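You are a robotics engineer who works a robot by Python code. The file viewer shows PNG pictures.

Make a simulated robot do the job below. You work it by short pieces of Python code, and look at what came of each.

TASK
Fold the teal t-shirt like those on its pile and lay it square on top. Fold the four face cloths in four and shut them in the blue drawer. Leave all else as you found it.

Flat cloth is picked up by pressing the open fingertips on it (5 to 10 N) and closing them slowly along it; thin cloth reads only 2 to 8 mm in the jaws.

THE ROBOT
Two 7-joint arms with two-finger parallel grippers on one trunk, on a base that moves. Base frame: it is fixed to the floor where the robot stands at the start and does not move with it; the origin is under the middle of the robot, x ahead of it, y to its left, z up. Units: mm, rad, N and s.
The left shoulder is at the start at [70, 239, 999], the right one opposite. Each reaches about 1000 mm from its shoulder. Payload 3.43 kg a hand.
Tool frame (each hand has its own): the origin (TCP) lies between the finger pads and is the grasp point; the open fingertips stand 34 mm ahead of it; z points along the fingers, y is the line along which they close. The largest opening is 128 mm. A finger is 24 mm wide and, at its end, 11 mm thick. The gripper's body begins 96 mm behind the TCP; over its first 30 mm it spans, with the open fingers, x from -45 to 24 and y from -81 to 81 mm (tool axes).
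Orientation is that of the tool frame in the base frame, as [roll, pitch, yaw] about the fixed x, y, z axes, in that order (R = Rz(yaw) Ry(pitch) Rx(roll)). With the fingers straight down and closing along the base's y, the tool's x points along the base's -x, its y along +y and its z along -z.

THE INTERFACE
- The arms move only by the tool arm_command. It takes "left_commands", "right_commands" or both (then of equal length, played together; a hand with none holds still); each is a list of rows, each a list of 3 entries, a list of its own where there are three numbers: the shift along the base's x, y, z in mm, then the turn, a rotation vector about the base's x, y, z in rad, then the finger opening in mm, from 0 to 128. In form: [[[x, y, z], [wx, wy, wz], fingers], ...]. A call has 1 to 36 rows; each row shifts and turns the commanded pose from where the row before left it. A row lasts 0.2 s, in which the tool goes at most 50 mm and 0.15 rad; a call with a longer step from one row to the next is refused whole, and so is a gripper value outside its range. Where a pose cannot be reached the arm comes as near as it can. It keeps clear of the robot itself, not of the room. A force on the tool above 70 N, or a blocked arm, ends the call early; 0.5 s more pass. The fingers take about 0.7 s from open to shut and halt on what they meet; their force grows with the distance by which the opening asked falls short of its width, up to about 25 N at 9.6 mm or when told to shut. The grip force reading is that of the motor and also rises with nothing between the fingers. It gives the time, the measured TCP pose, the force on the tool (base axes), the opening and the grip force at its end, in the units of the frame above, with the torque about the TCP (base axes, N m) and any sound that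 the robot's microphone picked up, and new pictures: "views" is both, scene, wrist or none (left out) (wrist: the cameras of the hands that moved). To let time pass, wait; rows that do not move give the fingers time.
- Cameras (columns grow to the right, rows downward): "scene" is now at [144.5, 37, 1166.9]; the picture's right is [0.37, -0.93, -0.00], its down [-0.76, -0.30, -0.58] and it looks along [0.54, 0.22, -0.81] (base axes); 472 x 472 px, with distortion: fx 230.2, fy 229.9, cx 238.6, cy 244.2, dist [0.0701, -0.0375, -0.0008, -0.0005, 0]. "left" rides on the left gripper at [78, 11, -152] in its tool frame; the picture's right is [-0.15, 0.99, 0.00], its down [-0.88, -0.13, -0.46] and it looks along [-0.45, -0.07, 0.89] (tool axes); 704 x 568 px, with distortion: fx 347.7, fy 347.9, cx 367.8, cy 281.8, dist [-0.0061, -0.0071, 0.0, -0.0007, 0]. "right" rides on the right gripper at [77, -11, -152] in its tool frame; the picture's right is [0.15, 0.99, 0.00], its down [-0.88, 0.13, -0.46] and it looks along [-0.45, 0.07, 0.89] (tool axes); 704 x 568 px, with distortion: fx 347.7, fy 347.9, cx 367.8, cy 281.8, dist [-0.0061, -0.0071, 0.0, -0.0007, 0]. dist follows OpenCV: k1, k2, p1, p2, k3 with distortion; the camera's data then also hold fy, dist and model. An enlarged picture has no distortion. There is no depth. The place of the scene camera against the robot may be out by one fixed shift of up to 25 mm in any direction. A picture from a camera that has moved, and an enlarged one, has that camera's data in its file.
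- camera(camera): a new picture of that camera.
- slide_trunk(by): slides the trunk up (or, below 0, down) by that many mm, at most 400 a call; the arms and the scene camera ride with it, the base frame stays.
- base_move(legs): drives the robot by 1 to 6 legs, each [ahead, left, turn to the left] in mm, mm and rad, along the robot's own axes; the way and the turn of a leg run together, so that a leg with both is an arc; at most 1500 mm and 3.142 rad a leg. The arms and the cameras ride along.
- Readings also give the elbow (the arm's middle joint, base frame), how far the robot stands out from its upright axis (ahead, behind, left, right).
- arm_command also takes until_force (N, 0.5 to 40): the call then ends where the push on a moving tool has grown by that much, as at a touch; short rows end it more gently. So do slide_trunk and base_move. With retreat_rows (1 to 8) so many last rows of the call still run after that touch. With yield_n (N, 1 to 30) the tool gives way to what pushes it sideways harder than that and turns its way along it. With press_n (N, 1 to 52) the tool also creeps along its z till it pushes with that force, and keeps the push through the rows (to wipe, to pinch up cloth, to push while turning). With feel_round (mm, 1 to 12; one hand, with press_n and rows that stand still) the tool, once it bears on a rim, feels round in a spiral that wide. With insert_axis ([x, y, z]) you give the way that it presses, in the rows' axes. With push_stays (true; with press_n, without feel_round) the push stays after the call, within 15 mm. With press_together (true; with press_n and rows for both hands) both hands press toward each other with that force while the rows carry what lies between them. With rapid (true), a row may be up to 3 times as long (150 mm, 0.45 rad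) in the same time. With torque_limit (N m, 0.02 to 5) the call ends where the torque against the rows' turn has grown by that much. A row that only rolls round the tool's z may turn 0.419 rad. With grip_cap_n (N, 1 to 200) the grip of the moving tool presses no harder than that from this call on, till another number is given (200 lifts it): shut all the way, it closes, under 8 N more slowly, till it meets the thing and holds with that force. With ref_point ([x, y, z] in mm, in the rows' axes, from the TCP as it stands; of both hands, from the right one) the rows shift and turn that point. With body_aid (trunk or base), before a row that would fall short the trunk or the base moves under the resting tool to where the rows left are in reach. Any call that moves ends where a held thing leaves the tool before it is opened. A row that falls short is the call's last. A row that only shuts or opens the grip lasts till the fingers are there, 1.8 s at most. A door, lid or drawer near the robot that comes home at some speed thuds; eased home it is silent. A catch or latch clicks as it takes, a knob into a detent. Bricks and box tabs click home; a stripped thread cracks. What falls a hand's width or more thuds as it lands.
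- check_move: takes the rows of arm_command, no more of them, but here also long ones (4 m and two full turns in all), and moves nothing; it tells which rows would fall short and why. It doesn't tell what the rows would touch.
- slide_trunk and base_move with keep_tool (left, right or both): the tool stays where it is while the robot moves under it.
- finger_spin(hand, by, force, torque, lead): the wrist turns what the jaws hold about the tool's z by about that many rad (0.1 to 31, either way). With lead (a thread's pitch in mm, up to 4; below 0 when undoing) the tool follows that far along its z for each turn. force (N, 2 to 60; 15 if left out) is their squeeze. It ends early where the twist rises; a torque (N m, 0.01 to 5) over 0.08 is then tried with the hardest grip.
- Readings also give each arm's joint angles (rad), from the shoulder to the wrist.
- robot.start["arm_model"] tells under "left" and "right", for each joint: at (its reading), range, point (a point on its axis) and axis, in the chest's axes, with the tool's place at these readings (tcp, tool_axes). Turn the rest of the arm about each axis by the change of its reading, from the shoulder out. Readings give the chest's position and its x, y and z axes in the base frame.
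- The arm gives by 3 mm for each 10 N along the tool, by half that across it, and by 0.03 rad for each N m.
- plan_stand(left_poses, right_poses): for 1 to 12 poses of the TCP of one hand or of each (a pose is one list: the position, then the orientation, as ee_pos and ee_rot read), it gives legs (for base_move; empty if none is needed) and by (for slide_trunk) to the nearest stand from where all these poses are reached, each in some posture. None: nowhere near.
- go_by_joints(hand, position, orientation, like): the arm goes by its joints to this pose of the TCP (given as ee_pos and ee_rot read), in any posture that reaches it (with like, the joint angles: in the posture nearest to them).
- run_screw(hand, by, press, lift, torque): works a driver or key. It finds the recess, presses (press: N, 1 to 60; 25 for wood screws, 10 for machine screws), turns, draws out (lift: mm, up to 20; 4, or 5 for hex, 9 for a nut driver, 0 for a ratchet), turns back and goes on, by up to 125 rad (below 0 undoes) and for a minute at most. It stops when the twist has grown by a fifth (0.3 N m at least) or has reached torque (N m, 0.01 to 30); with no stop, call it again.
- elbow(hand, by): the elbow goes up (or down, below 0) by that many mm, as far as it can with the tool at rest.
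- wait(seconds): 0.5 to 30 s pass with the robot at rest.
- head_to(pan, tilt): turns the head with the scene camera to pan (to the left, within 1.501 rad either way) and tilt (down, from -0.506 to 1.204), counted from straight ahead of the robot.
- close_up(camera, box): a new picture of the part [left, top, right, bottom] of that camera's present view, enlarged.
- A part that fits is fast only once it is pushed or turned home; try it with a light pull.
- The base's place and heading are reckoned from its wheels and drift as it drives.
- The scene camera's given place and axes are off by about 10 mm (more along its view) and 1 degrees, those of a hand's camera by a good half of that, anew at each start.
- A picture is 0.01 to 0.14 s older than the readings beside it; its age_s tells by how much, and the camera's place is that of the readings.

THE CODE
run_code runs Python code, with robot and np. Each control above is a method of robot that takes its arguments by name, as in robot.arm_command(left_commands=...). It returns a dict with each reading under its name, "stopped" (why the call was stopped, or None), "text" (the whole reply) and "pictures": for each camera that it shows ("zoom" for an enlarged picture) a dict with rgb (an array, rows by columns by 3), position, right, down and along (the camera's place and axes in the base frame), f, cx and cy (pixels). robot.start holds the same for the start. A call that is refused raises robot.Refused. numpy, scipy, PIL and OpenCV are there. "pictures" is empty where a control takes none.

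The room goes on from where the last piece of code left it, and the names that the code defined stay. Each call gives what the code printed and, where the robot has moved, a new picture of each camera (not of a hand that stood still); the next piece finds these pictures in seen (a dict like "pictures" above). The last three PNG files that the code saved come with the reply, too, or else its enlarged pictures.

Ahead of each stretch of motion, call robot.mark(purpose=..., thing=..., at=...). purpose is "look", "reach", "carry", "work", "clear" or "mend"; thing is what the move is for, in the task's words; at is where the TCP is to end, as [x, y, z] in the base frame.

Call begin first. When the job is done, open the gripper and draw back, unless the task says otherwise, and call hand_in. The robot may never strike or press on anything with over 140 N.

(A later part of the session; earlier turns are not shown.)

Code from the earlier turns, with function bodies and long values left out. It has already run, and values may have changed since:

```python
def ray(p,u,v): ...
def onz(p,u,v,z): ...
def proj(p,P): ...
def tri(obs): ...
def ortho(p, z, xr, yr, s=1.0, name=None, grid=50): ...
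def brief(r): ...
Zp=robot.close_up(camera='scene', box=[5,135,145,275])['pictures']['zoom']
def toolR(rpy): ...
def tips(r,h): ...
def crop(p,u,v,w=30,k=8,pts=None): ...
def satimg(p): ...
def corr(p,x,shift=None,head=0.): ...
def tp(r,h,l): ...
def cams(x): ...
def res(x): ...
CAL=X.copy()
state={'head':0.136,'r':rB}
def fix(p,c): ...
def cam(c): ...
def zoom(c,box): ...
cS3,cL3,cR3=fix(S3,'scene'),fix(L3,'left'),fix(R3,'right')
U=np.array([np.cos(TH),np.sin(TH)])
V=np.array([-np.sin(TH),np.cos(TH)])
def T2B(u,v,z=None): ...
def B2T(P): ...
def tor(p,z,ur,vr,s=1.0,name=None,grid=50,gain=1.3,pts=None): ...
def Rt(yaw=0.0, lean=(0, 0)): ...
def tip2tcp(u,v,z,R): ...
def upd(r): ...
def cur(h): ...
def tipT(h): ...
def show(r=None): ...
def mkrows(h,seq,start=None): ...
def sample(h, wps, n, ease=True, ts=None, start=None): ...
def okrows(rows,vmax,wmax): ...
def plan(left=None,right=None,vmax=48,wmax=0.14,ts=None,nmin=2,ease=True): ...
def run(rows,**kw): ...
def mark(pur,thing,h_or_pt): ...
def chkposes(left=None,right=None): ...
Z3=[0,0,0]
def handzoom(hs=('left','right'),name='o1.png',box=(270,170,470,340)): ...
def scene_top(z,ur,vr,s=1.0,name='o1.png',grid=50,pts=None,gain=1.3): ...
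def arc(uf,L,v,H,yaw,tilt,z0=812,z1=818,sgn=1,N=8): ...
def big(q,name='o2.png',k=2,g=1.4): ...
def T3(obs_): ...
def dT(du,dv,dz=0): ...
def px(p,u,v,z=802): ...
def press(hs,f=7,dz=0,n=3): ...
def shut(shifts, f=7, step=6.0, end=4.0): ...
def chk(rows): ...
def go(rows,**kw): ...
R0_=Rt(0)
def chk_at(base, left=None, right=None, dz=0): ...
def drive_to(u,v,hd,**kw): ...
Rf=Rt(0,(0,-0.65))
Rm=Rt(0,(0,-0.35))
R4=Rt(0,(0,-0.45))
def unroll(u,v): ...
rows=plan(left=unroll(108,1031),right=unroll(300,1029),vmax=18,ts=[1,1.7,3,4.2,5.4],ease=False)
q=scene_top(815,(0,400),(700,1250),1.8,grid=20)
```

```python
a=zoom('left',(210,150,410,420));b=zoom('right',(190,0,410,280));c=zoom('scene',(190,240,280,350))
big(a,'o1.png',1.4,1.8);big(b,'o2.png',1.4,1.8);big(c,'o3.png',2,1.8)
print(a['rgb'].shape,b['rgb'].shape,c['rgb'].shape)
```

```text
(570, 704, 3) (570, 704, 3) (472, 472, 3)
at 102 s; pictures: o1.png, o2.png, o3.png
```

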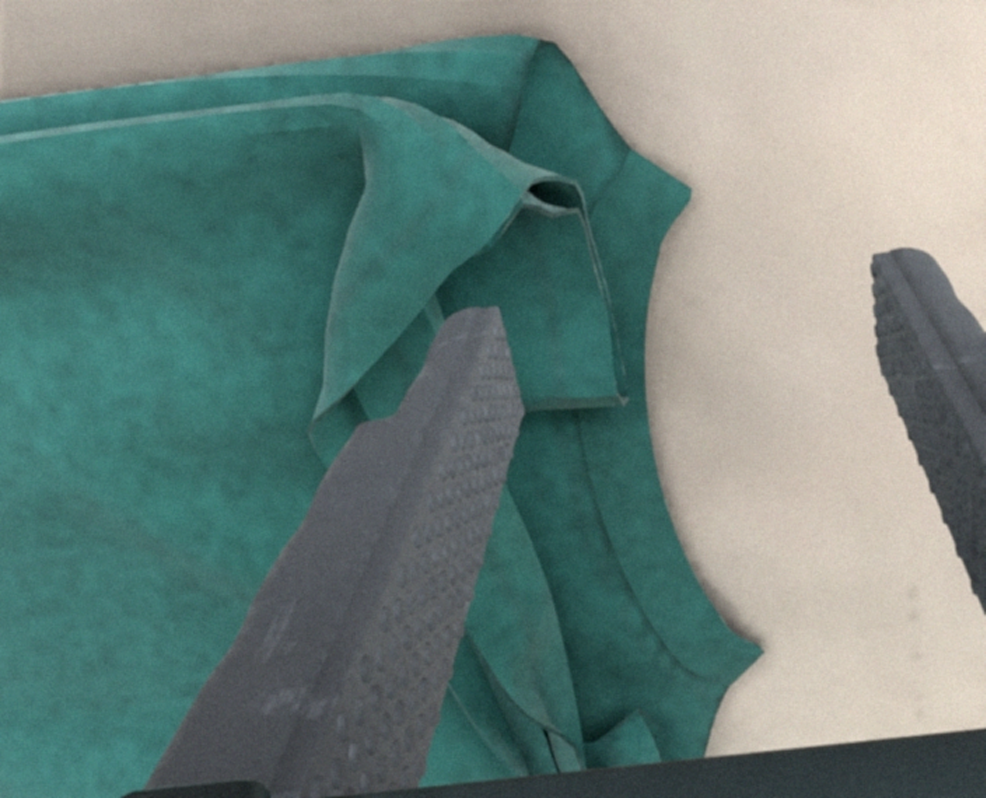

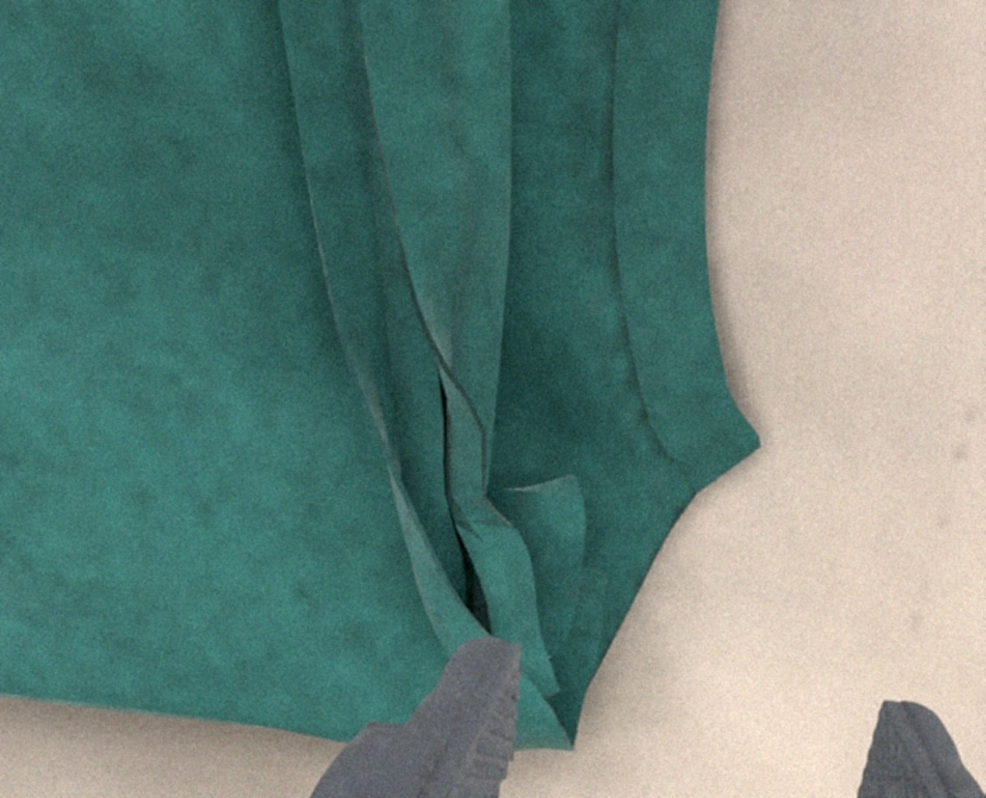

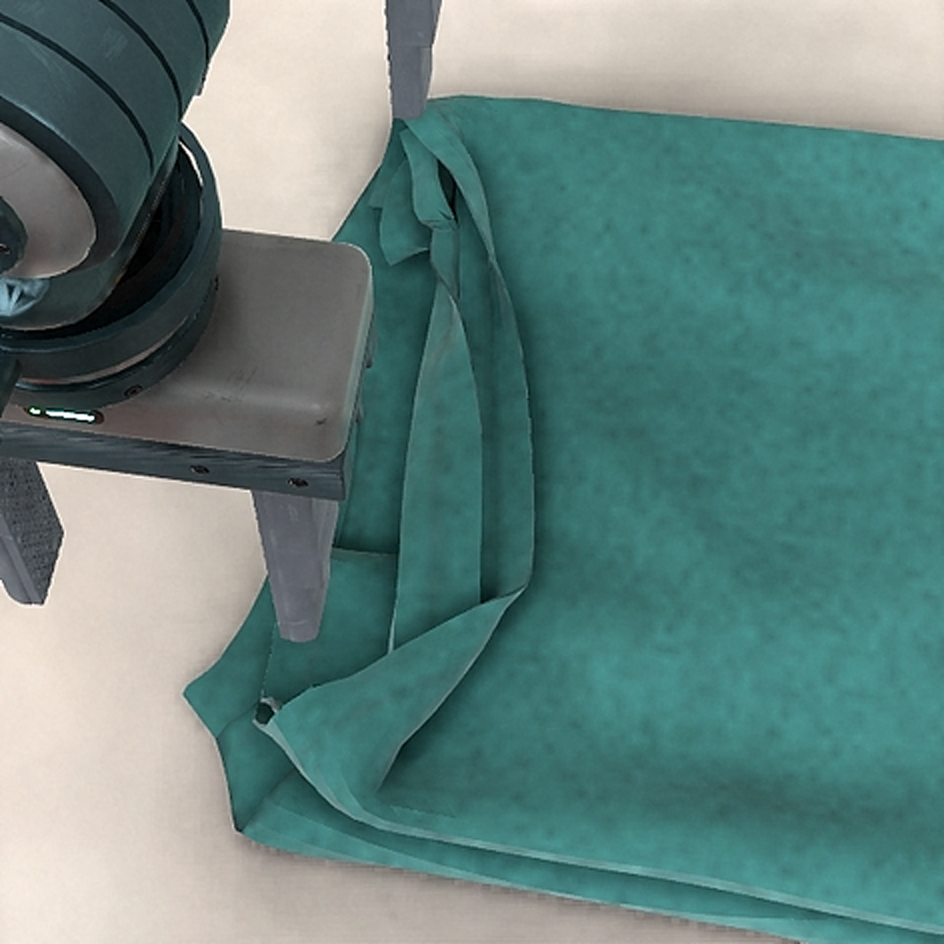

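```python
print(T3([(a,316/1.4,420/1.4),(c,522/2,590/2)]))
print(T3([(a,555/1.4,195/1.4),(c,265/2,712/2)]))
print(T3([(a,366/1.4,175/1.4),(c,402/2,748/2)]))
print(T3([(b,495/1.4,490/1.4),(c,430/2,252/2)]))
print(T3([(b,400/1.4,475/1.4),(c,495/2,262/2)]))
print(T3([(b,440/1.4,365/1.4),(c,455/2,305/2)]))
print(T3([(a,692/1.4,190/1.4),(c,183/2,693/2)]))
```

```text
(array([ 143. , 1016.4,  818.1]), [0.0, 0.0])
(array([  91. , 1092. ,  821.3]), [0.5, 0.5])
(array([  83.2, 1047.8,  819.7]), [2.6, 2.6])
(array([ 274.1, 1066.8,  808.4]), [1.5, 1.5])
(array([ 275.2, 1042.7,  804.6]), [1.0, 1.0])
(array([ 248.4, 1053.8,  815.8]), [0.9, 0.9])
(array([ 101.3, 1123.9,  797. ]), [0.6, 0.6])
at 102 s; pictures: none, as the robot has not moved
```

```python
mark('mend','teal t-shirt',(160,1100,812))
rows=plan(left=[((140,1040,865),R0_,30),((160,985,835),R0_,14),((160,988,813),R0_,14)],right=[((355,1100,880),R0_,60),((380,1085,880),R0_,60),((380,1085,880),R0_,60)],vmax=30,ts=[1,2,2.6])
r=go(rows)
rows=plan(left=[((160,1050,812),R0_,14),((160,1100,812),R0_,14),((140,1105,860),R0_,30)],vmax=16,ts=[1.2,2.2,3],ease=False)
r=go(rows)
q=scene_top(812,(0,400),(700,1250),1.8,grid=20)
big(zoom('left',(150,120,450,420)),'o2.png',1.4,1.8)
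```

```text
rows 9 every row is in reach
t 104.8 stopped None
  left tip [159.4 988.2 813.5] z-axis [-0.01 -0.   -1.  ] F [-0.2, -0.3, 0.6] M [-0.01, -0.06, 0.01] open 14.3 gf 0.2 q [ 1.13  0.26 -1.68  1.93  1.1  -1.52  1.68]
  right tip [ 380.4 1084.7  880. ] z-axis [-0.  0. -1.] F [0.0, 0.2, 0.0] M [-0.02, 0.0, -0.02] open 59.0 gf 0.1 q [ 1.4   0.02 -1.71  1.15  1.47 -1.37  1.19]
rows 18 every row is in reach
t 109.5 stopped None
  left tip [ 140.7 1105.6  860.5] z-axis [ 0. -0. -1.] F [0.2, -0.2, -0.2] M [0.05, 0.03, -0.02] open 30.4 gf 0.1 q [ 1.2   0.55 -1.66  2.22  1.14 -1.54  1.65]
  right tip [ 380.3 1085.2  880. ] z-axis [-0.  0. -1.] F [-0.4, 0.1, 0.1] M [-0.01, -0.08, -0.02] open 59.0 gf 0.1 q [ 1.4   0.02 -1.71  1.16  1.47 -1.37  1.19]
at 110 s; pictures: scene, right, left, o1.png, o2.png
```

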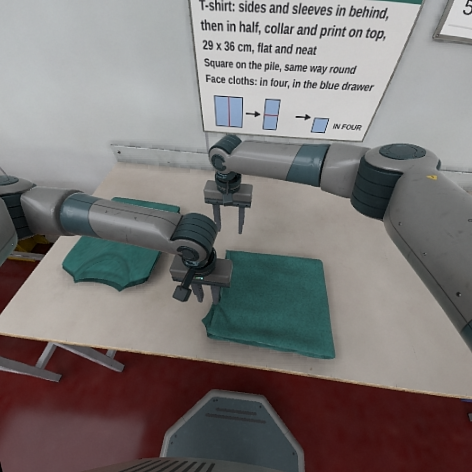

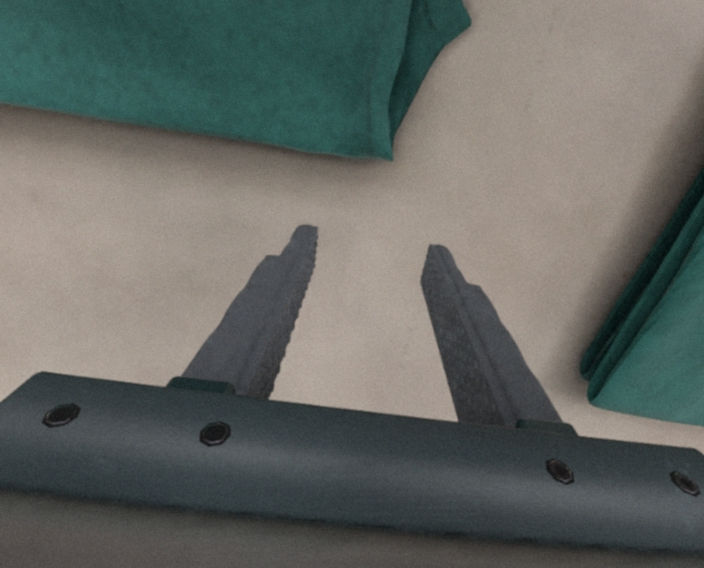

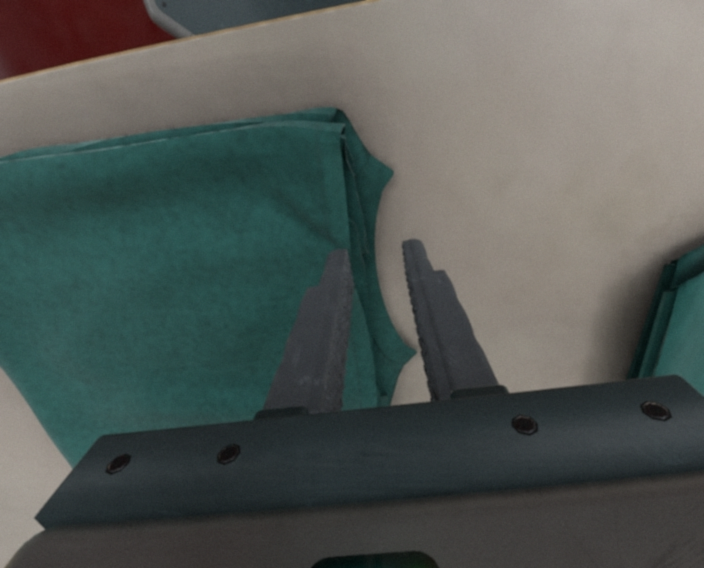

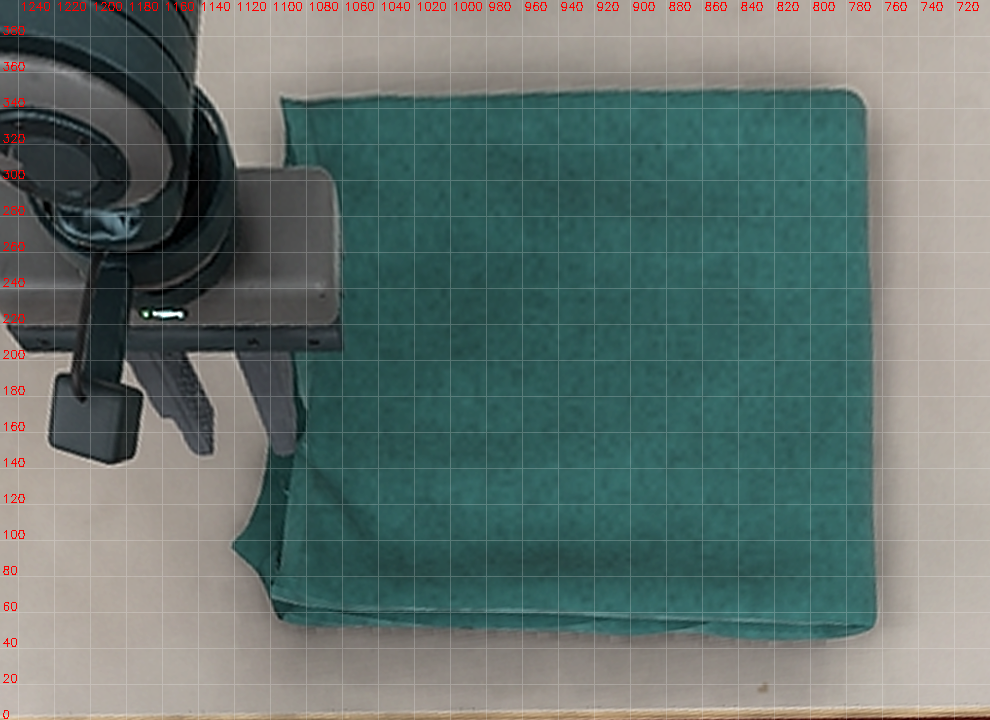

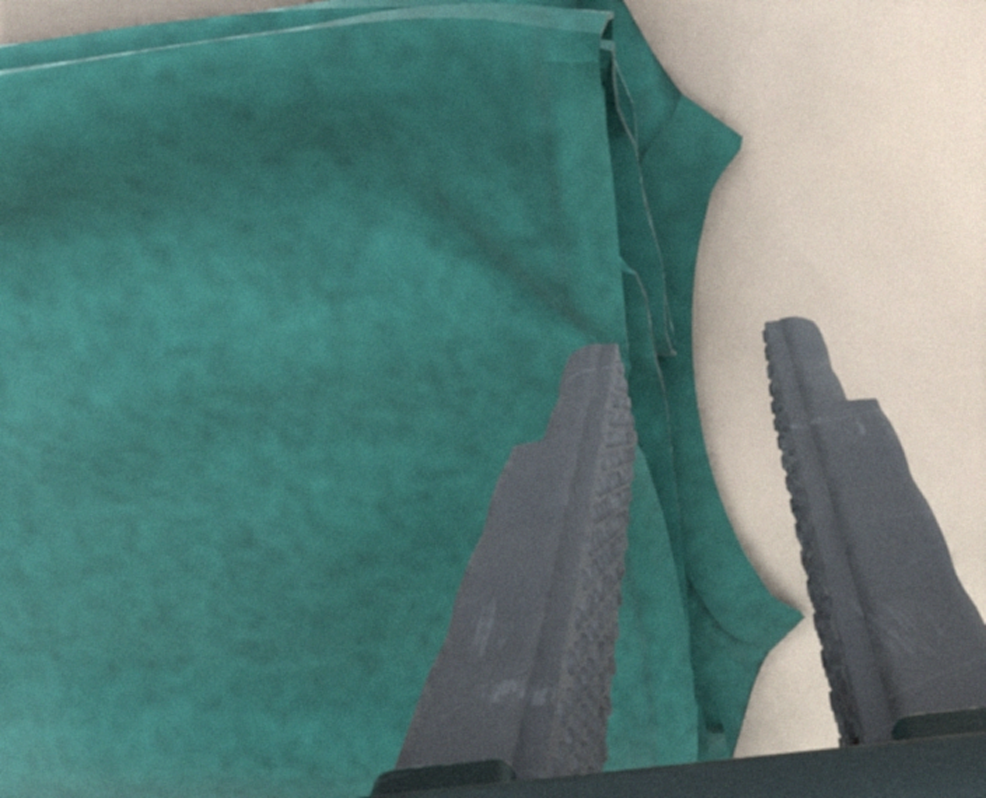

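```python
Zq=zoom('scene',(50,180,190,320));big(Zq,'o1.png',2,1.6)
Zr=zoom('right',(540,150,704,440));big(Zr,'o2.png',1.3,1.6)
Zl=zoom('left',(580,220,704,400));big(Zl,'o3.png',1.3,1.6)
```

```text
at 110 s; pictures: o1.png, o2.png, o3.png
```

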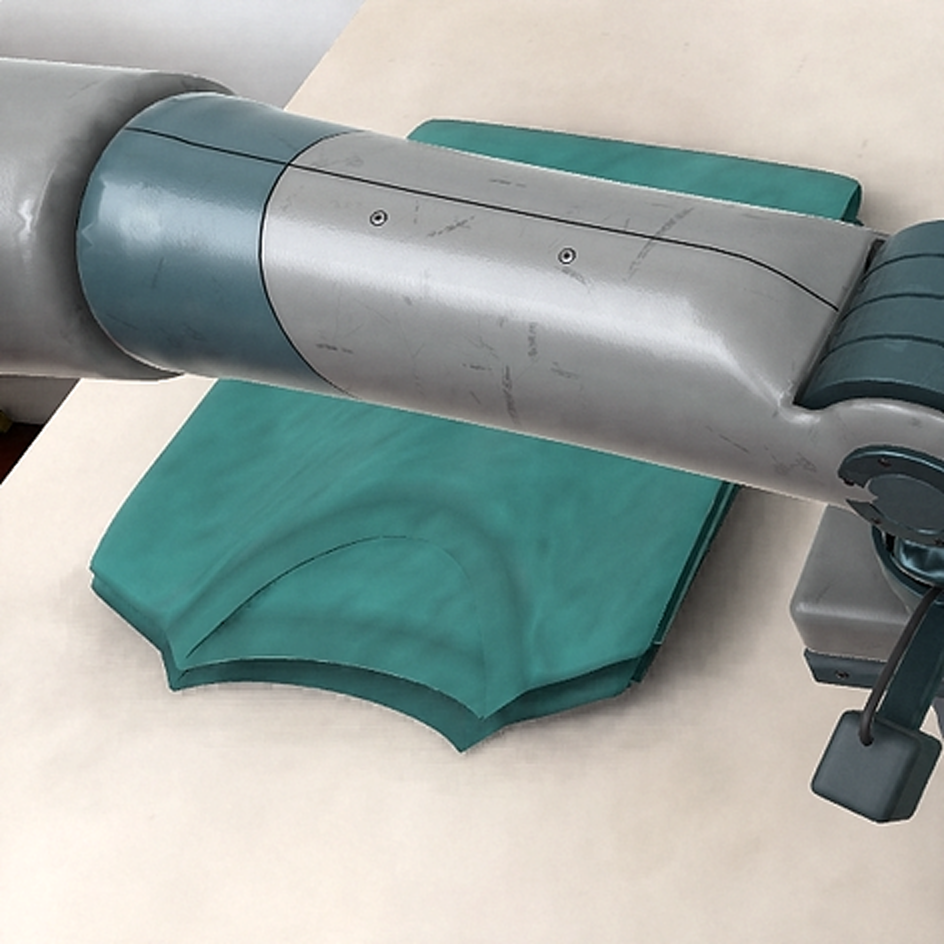

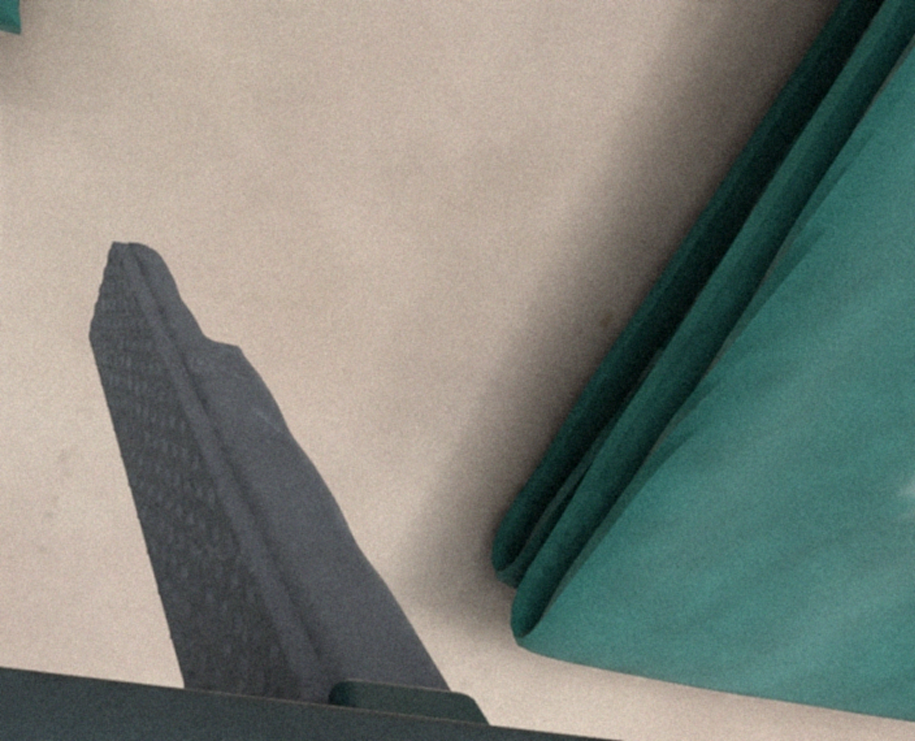

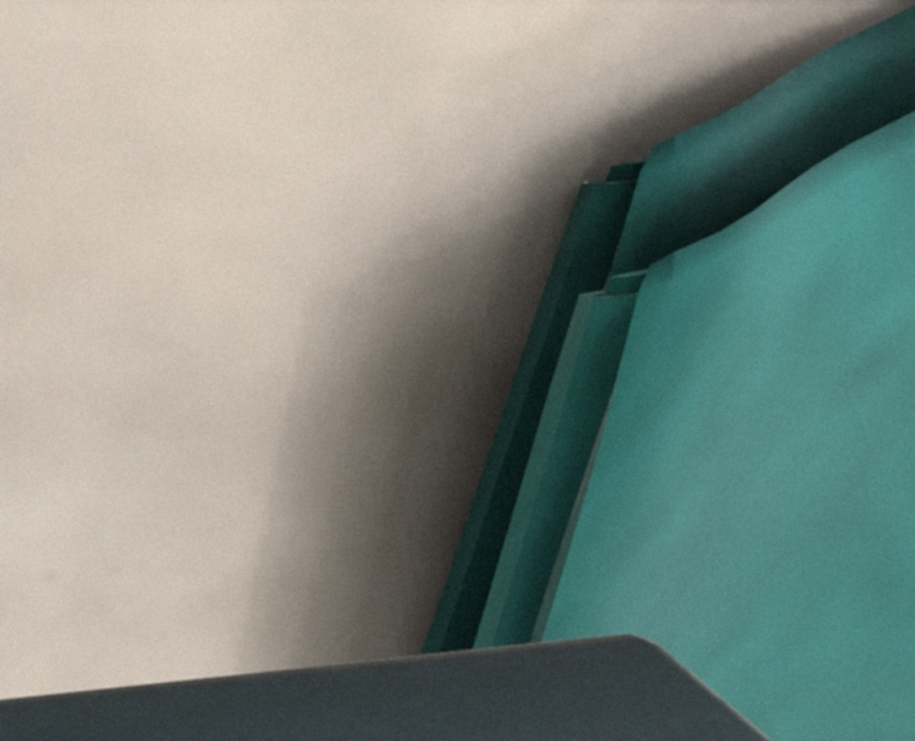

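```python
cZp=corr(Zp,CAL[:6],CAL[18:21],0.136)
print('near right top',T3([(Zl,650/1.3,268/1.3),(Zq,652/2,644/2)]))
print('near right low',T3([(Zl,650/1.3,152/1.3),(Zq,630/2,688/2)]))
print('far right',T3([(Zr,528/1.3,645/1.3),(Zq,857/2,182/2)]))
print('neck tips',T3([(cZp,440/2,680/2),(Zq,484/2,718/2)]),T3([(cZp,174/2,645/2),(Zq,177/2,675/2)]),T3([(cZp,440/2,680/2),(cL3,570,226)]),T3([(cZp,174/2,645/2),(cL3,668,222)]))
for z in (838,846):
    print(z,[px(Zq,u/2,v/2,z) for u,v in [(90,570),(177,675),(484,718),(652,644),(857,182),(422,122)]])
print(px(Zq,0,485/2,800),px(Zq,360/2,0,800))
```

```text
near right top (array([ 199.4, 1305.9,  835. ]), [1.5, 1.5])
near right low (array([ 185.3, 1315.2,  819.1]), [0.5, 0.5])
far right (array([ 505. , 1300.5,  834.8]), [1.8, 1.8])
neck tips (array([ 168.5, 1379. ,  808.7]), [1.9, 1.9]) (array([ 165.8, 1519.4,  818.2]), [2.2, 2.2]) (array([ 156.6, 1372.1,  819.2]), [7.7, 7.7]) (array([ 160.7, 1511.2,  825.5]), [2.6, 2.6])
838 [array([ 200.7, 1573.4,  838. ]), array([ 155.5, 1504.6,  838. ]), array([ 154.4, 1362.6,  838. ]), array([ 199.5, 1304.2,  838. ]), array([ 499.3, 1298.1,  838. ]), array([ 510.9, 1560.5,  838. ])]
846 [array([ 196.7, 1565.9,  846. ]), array([ 152.1, 1498. ,  846. ]), array([ 150.9, 1357.9,  846. ]), array([ 195.5, 1300.2,  846. ]), array([ 491.4, 1294.2,  846. ]), array([ 502.9, 1553.2,  846. ])]
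[ 260.6 1682.9  800. ] [ 655.4 1688.7  800. ]
at 110 s; pictures: none, as the robot has not moved
```

```python
sc=cam('scene')
for uv in [(57,380),(122,368),(40,372),(0,365)]: print(uv,px(sc,*uv,0),px(sc,*uv,40))
for uv in [(90,333),(30,341)]: print(uv,px(cS3,*uv,20))
big(zoom('scene',(0,280,190,470)),'o1.png',2,1.6)
for uv in [(213,391),(262,395),(162,440),(303,450)]: print('base',uv,px(sc,*uv,230)-np.append(B2T(state['r']['robot x, y, heading'][:2]),0))
```

```text
(57, 380) [ -51.5 1961.4    0. ] [ -53.1 1934.9   40. ]
(122, 368) [  45.7 1647.7    0. ] [  41.4 1629.8   40. ]
(40, 372) [ -28.5 2074.1   -0. ] [ -30.8 2044.5   40. ]
(0, 365) [ -29.3 2314.3    0. ] [ -31.5 2278.1   40. ]
(90, 333) [  37.9 1642.5   20. ]
(30, 341) [ -44.5 1955.4   20. ]
base (213, 391) [265.623 122.135 230.   ]
base (262, 395) [280.023 -94.665 230.   ]
base (162, 440) [ 79.823 289.735 230.   ]
base (303, 450) [ 123.523 -266.565  230.   ]
at 110 s; pictures: o1.png
```

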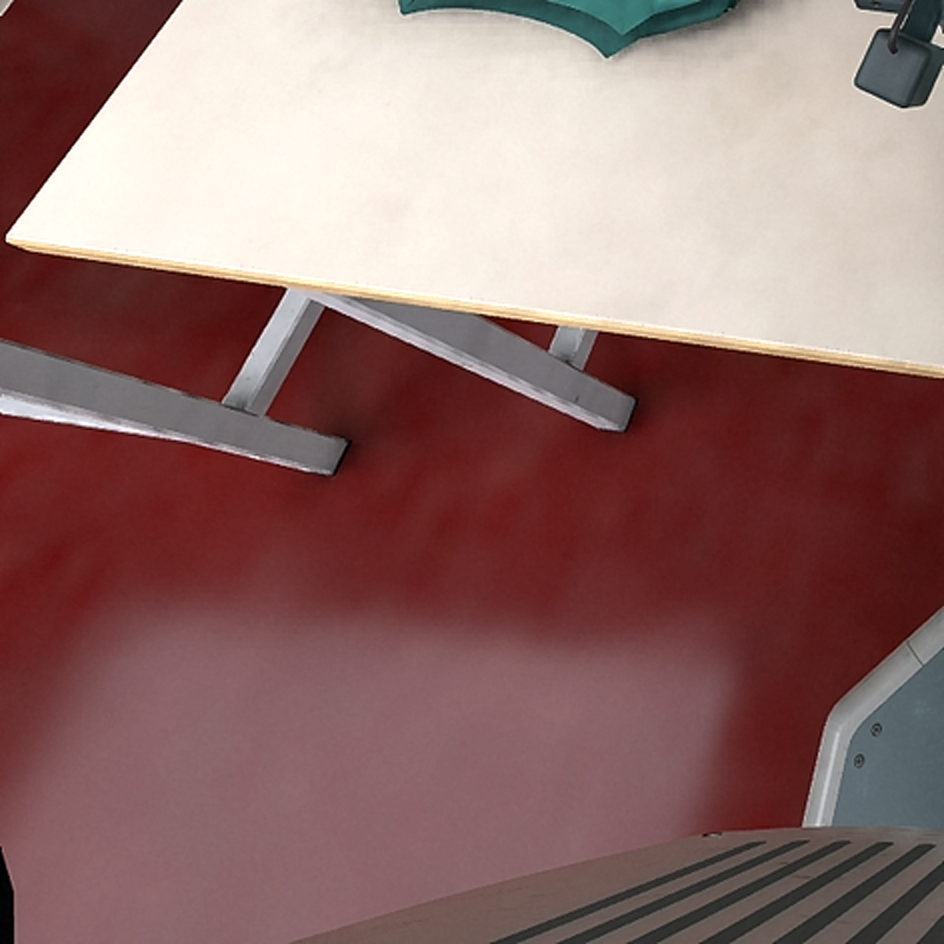

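```python
def pair(c,z,yaw,lean=(0,0),half=117.5,o=0):
    d=np.array([-np.cos(yaw),-np.sin(yaw)])*half;R=Rt(yaw,lean)
    return ((c[0]+d[0],c[1]+d[1],z),R,o),((c[0]-d[0],c[1]-d[1],z),R,o)
def pairs(lst):
    a=[pair(*x) for x in lst];return [x[0] for x in a],[x[1] for x in a]
l,rr_=pairs([((197.5,1048),810,0),((197.5,980),960,0),((210,950),1100,-0.1),((300,990),1140,-0.8),((400,1020),1140,-1.6)])
chkposes(left=l,right=rr_)
l,rr_=pairs([((400,1434),1140,-1.6),((497,1432),1110,-1.6),((400,1434),1010,-1.6,(0.3,0)),((252,1438),865,-1.6,(0.6,0)),((250,1438),860,-1.6),((130,1438),860,-1.6)])
for dz in (0,50): chk_at((-285,1400,0.03),l,rr_,dz)
for dz in (0,50): chk_at((-255,1390,0.03),l,rr_,dz)
```

```text
every row is in reach
(-285, 1400, 0.03) 0 right hand would fall short: row 6 (row 6: joint 6, 7 at its end (1 is at the shoulder); short by 17.0 mm and 0.0 rad; another posture of the arm reaches the last pose; with body_aid the robot looks for a place from which the rows are in reach)
(-285, 1400, 0.03) 50 every row is in reach
(-255, 1390, 0.03) 0 right hand would fall short: row 6 (row 6: joint 6, 7 at its end (1 is at the shoulder); short by 51.0 mm and 0.0 rad; another posture of the arm reaches the last pose; with body_aid the robot looks for a place from which the rows are in reach)
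(-255, 1390, 0.03) 50 every row is in reach
at 110 s; pictures: scene
```

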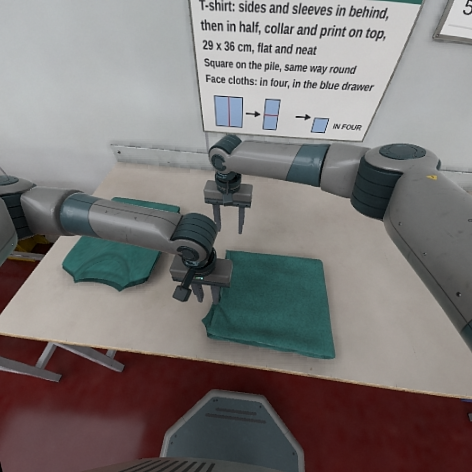

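```python
mark('reach','teal t-shirt',(81,1050,809))
Rp=Rt(0,(0,-0.012))
r=go(plan(left=[((90,1055,852),R0_,54),((82,1050,832),Rp,54),((82,1050,818),Rp,54)],right=[((325,1052,858),R0_,54),((315,1047,834),Rp,54),((315,1047,818),Rp,54)],vmax=25,ts=[2,2.8,3.4]))
m0={h:np.array(r[h+'_moment']) for h in('left','right')}
r=press(['left','right'],f=9,dz=5)
for h in('left','right'):
    dm=np.array(r[h+'_moment'])-m0[h];F=r[h+'_contact_force'];print(h,'cop v',(dm[:2]@U-0.034*(np.array(F[:2])@V))/F[2]*1000)
handzoom(box=(250,150,500,350))
```

```text
rows 6 every row is in reach
t 111.3 stopped None
  left tip [  80.9 1049.2  817.6] z-axis [-0.   -0.01 -1.  ] F [0.2, -0.5, 1.2] M [0.07, 0.04, 0.02] open 54.4 gf 0.1 q [ 1.09  0.4  -1.74  2.23  1.   -1.56  1.84]
  right tip [ 314.4 1046.8  818.7] z-axis [-0.   -0.01 -1.  ] F [-0.2, 0.0, 0.7] M [-0.01, -0.06, 0.01] open 53.1 gf 0.1 q [ 1.34  0.14 -1.8   1.43  1.37 -1.29  1.38]
t 112.6 stopped None
  left tip [  81.4 1048.8  809.9] z-axis [-0.   -0.01 -1.  ] F [-0.5, -1.0, 5.1] M [0.04, 0.09, 0.0] open 54.2 gf 0.1 q [ 1.08  0.4  -1.75  2.22  0.99 -1.55  1.83]
  right tip [ 315.  1046.   810.1] z-axis [ 0.   -0.01 -1.  ] F [-1.0, -1.2, 7.6] M [-0.04, -0.01, 0.0] open 53.1 gf 0.1 q [ 1.32  0.14 -1.8   1.41  1.36 -1.28  1.37]
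t 113.9 stopped None
  left tip [  81.3 1048.6  809.3] z-axis [ 0.   -0.01 -1.  ] F [-1.1, -1.2, 7.1] M [0.13, -0.01, 0.0] open 54.2 gf 0.2 q [ 1.08  0.4  -1.75  2.21  0.98 -1.55  1.82]
  right tip [ 315.1 1046.2  809.9] z-axis [ 0.   -0.01 -1.  ] F [-1.1, -1.7, 8.5] M [-0.06, 0.02, 0.0] open 53.1 gf 0.2 q [ 1.32  0.14 -1.8   1.41  1.36 -1.28  1.37]
left cop v 12.688884962374058
right cop v 1.48737498947756
at 114 s; pictures: scene, right, left, o1.png
```

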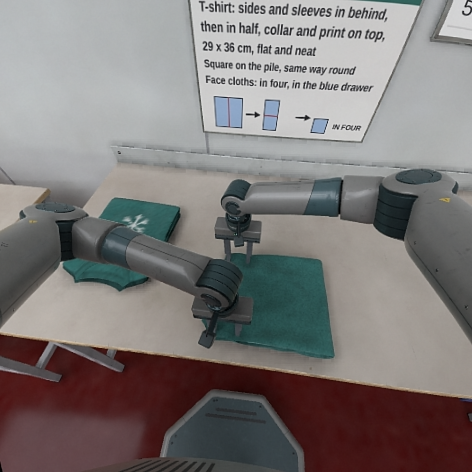

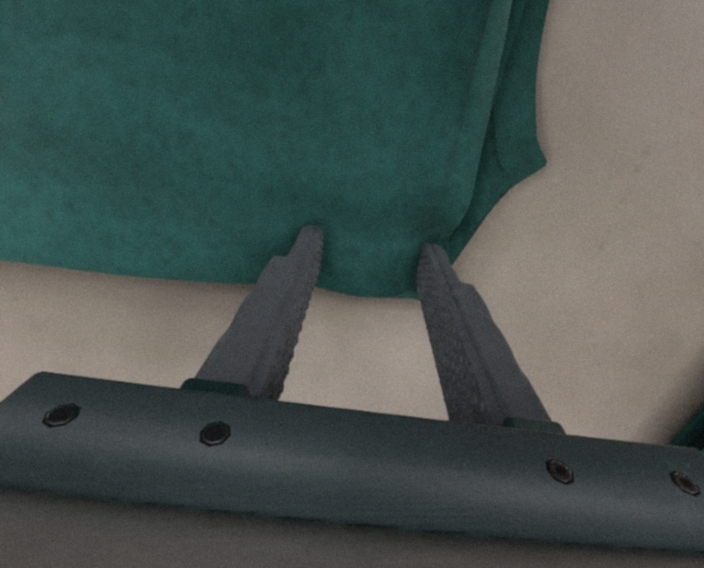

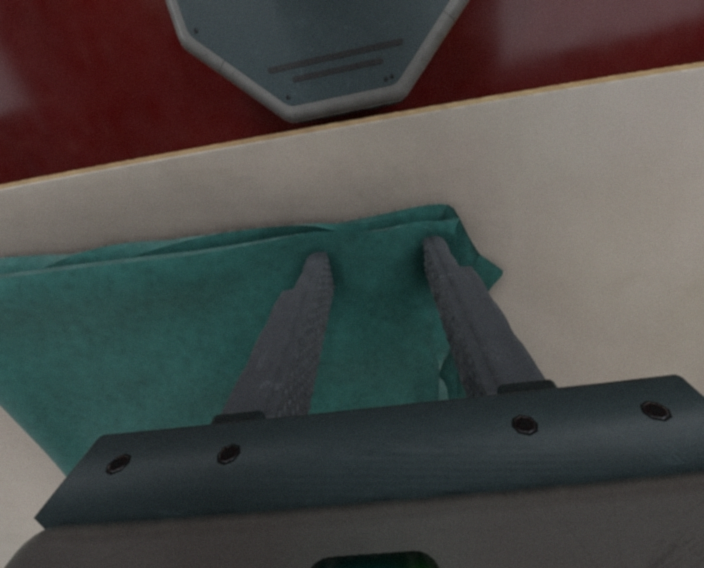

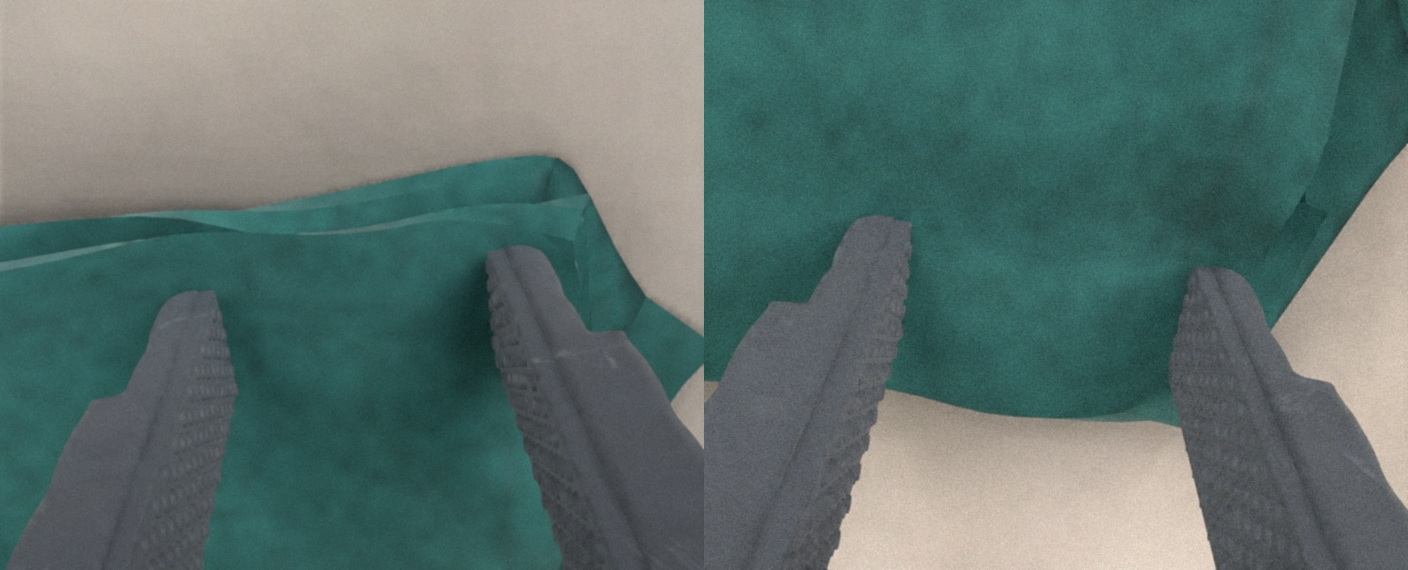

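```python
r=shut({'left':(0,-1),'right':(0,-1)},f=9,step=5,end=15)
handzoom(box=(250,150,500,350))
big(zoom('scene',(170,230,350,380)),'o2.png',2,1.6)
```

```text
t 121.3 stopped None
  left tip [  82.1 1031.1  808.7] z-axis [ 0. -0. -1.] F [-0.1, 1.6, 8.1] M [0.07, -0.04, 0.0] open 8.4 gf 10.8 q [ 1.08  0.35 -1.74  2.18  0.99 -1.57  1.84]
  right tip [ 315.4 1029.4  810.6] z-axis [ 0. -0. -1.] F [-0.3, 2.2, 9.2] M [0.05, 0.03, 0.01] open 8.4 gf 25.0 q [ 1.32  0.18 -1.8   1.45  1.34 -1.28  1.36]
at 121 s; pictures: scene, right, left, o1.png, o2.png
```

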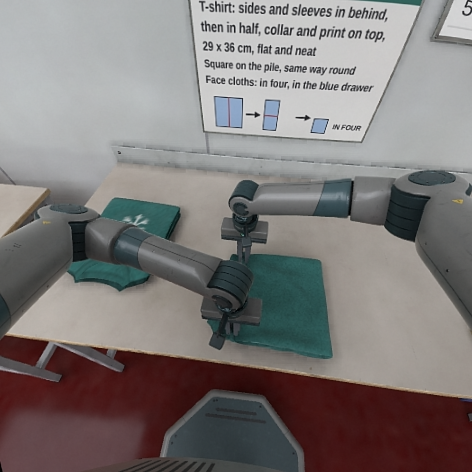

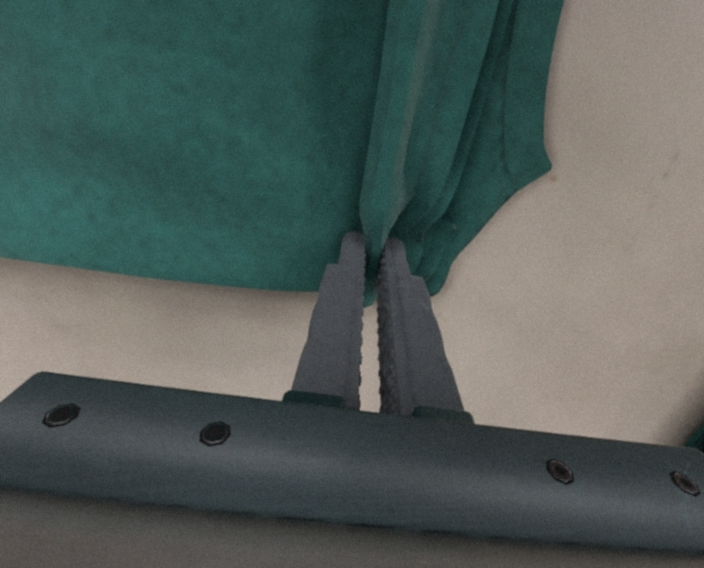

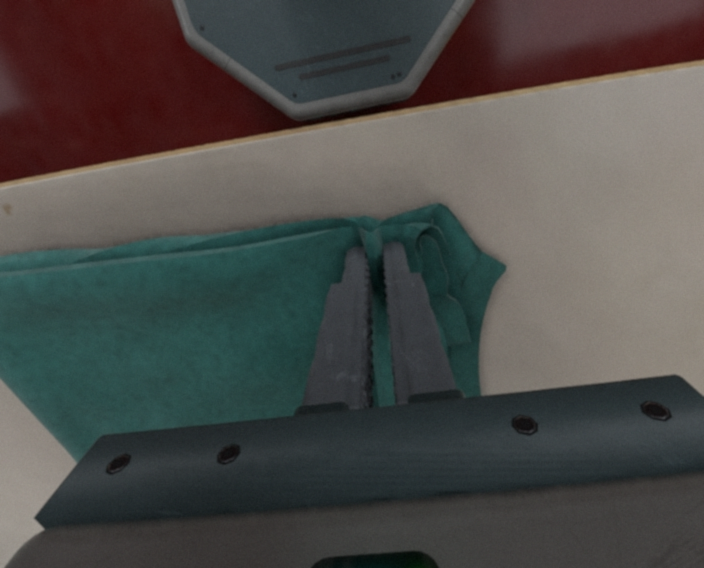

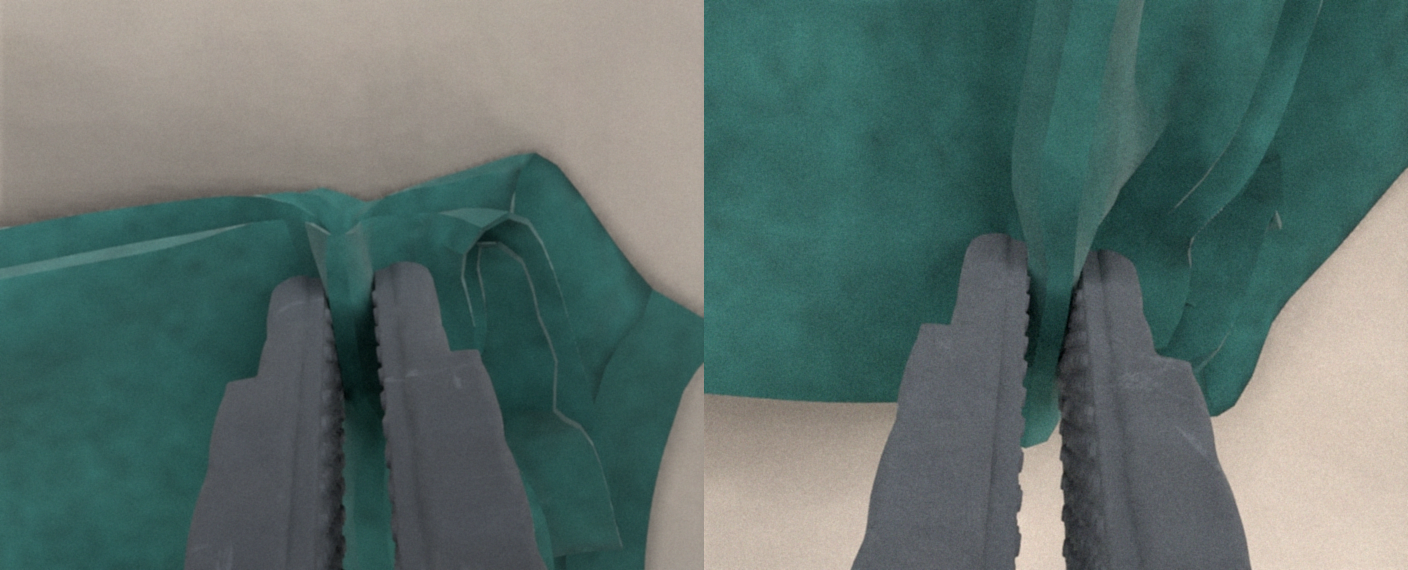

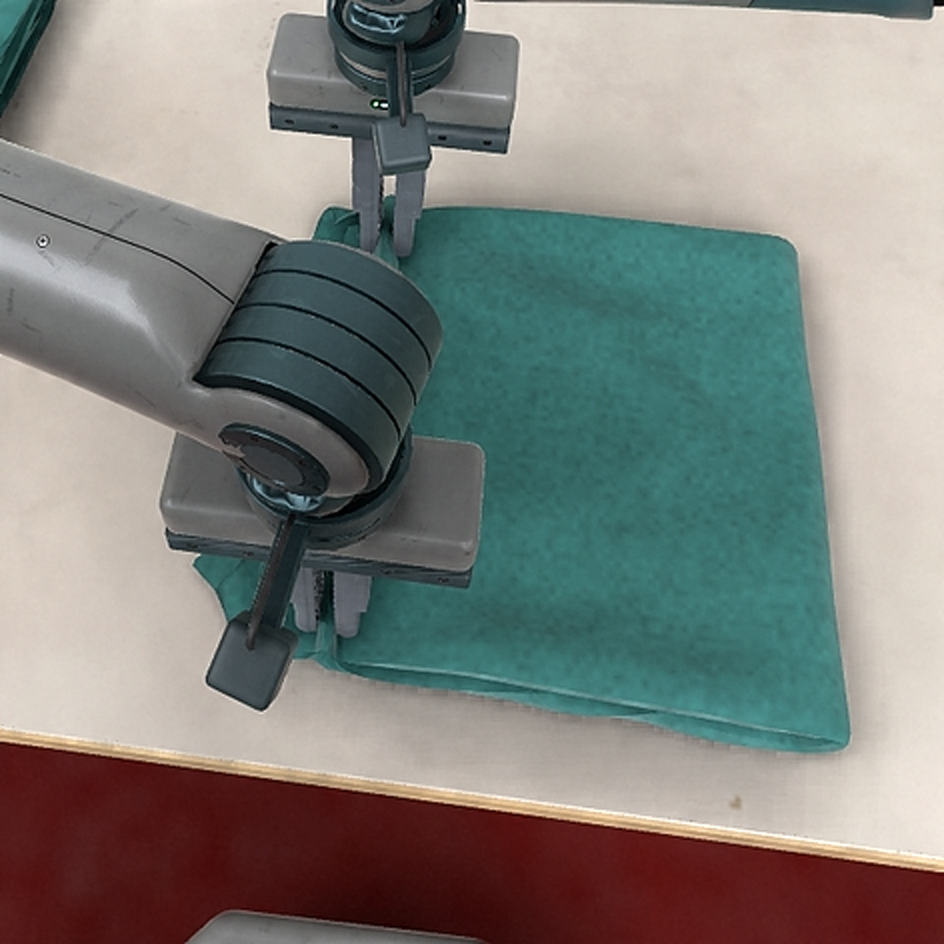

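```python
mark('mend','teal t-shirt',(82,1050,809))
os_=np.linspace(8.4,56,8);rows={}
for h in('left','right'):
    rows[h]=[[dT(0,(os_[i+1]-os_[i])/2*0.88),Z3,float(os_[i+1])] for i in range(7)]
r=run(rows,press_n=6)
handzoom(box=(250,150,530,350))
```

```text
t 123.3 stopped None
  left tip [  82.6 1049.4  808.5] z-axis [ 0.   -0.01 -1.  ] F [-0.4, -2.5, 6.0] M [-0.04, -0.1, 0.0] open 55.9 gf 0.0 q [ 1.07  0.41 -1.74  2.22  0.97 -1.56  1.82]
  right tip [ 315.6 1047.2  809.9] z-axis [ 0.01 -0.01 -1.  ] F [0.1, -2.5, 5.3] M [0.02, -0.02, -0.01] open 55.9 gf 0.1 q [ 1.32  0.14 -1.79  1.41  1.34 -1.29  1.37]
at 123 s; pictures: scene, right, left, o1.png
```

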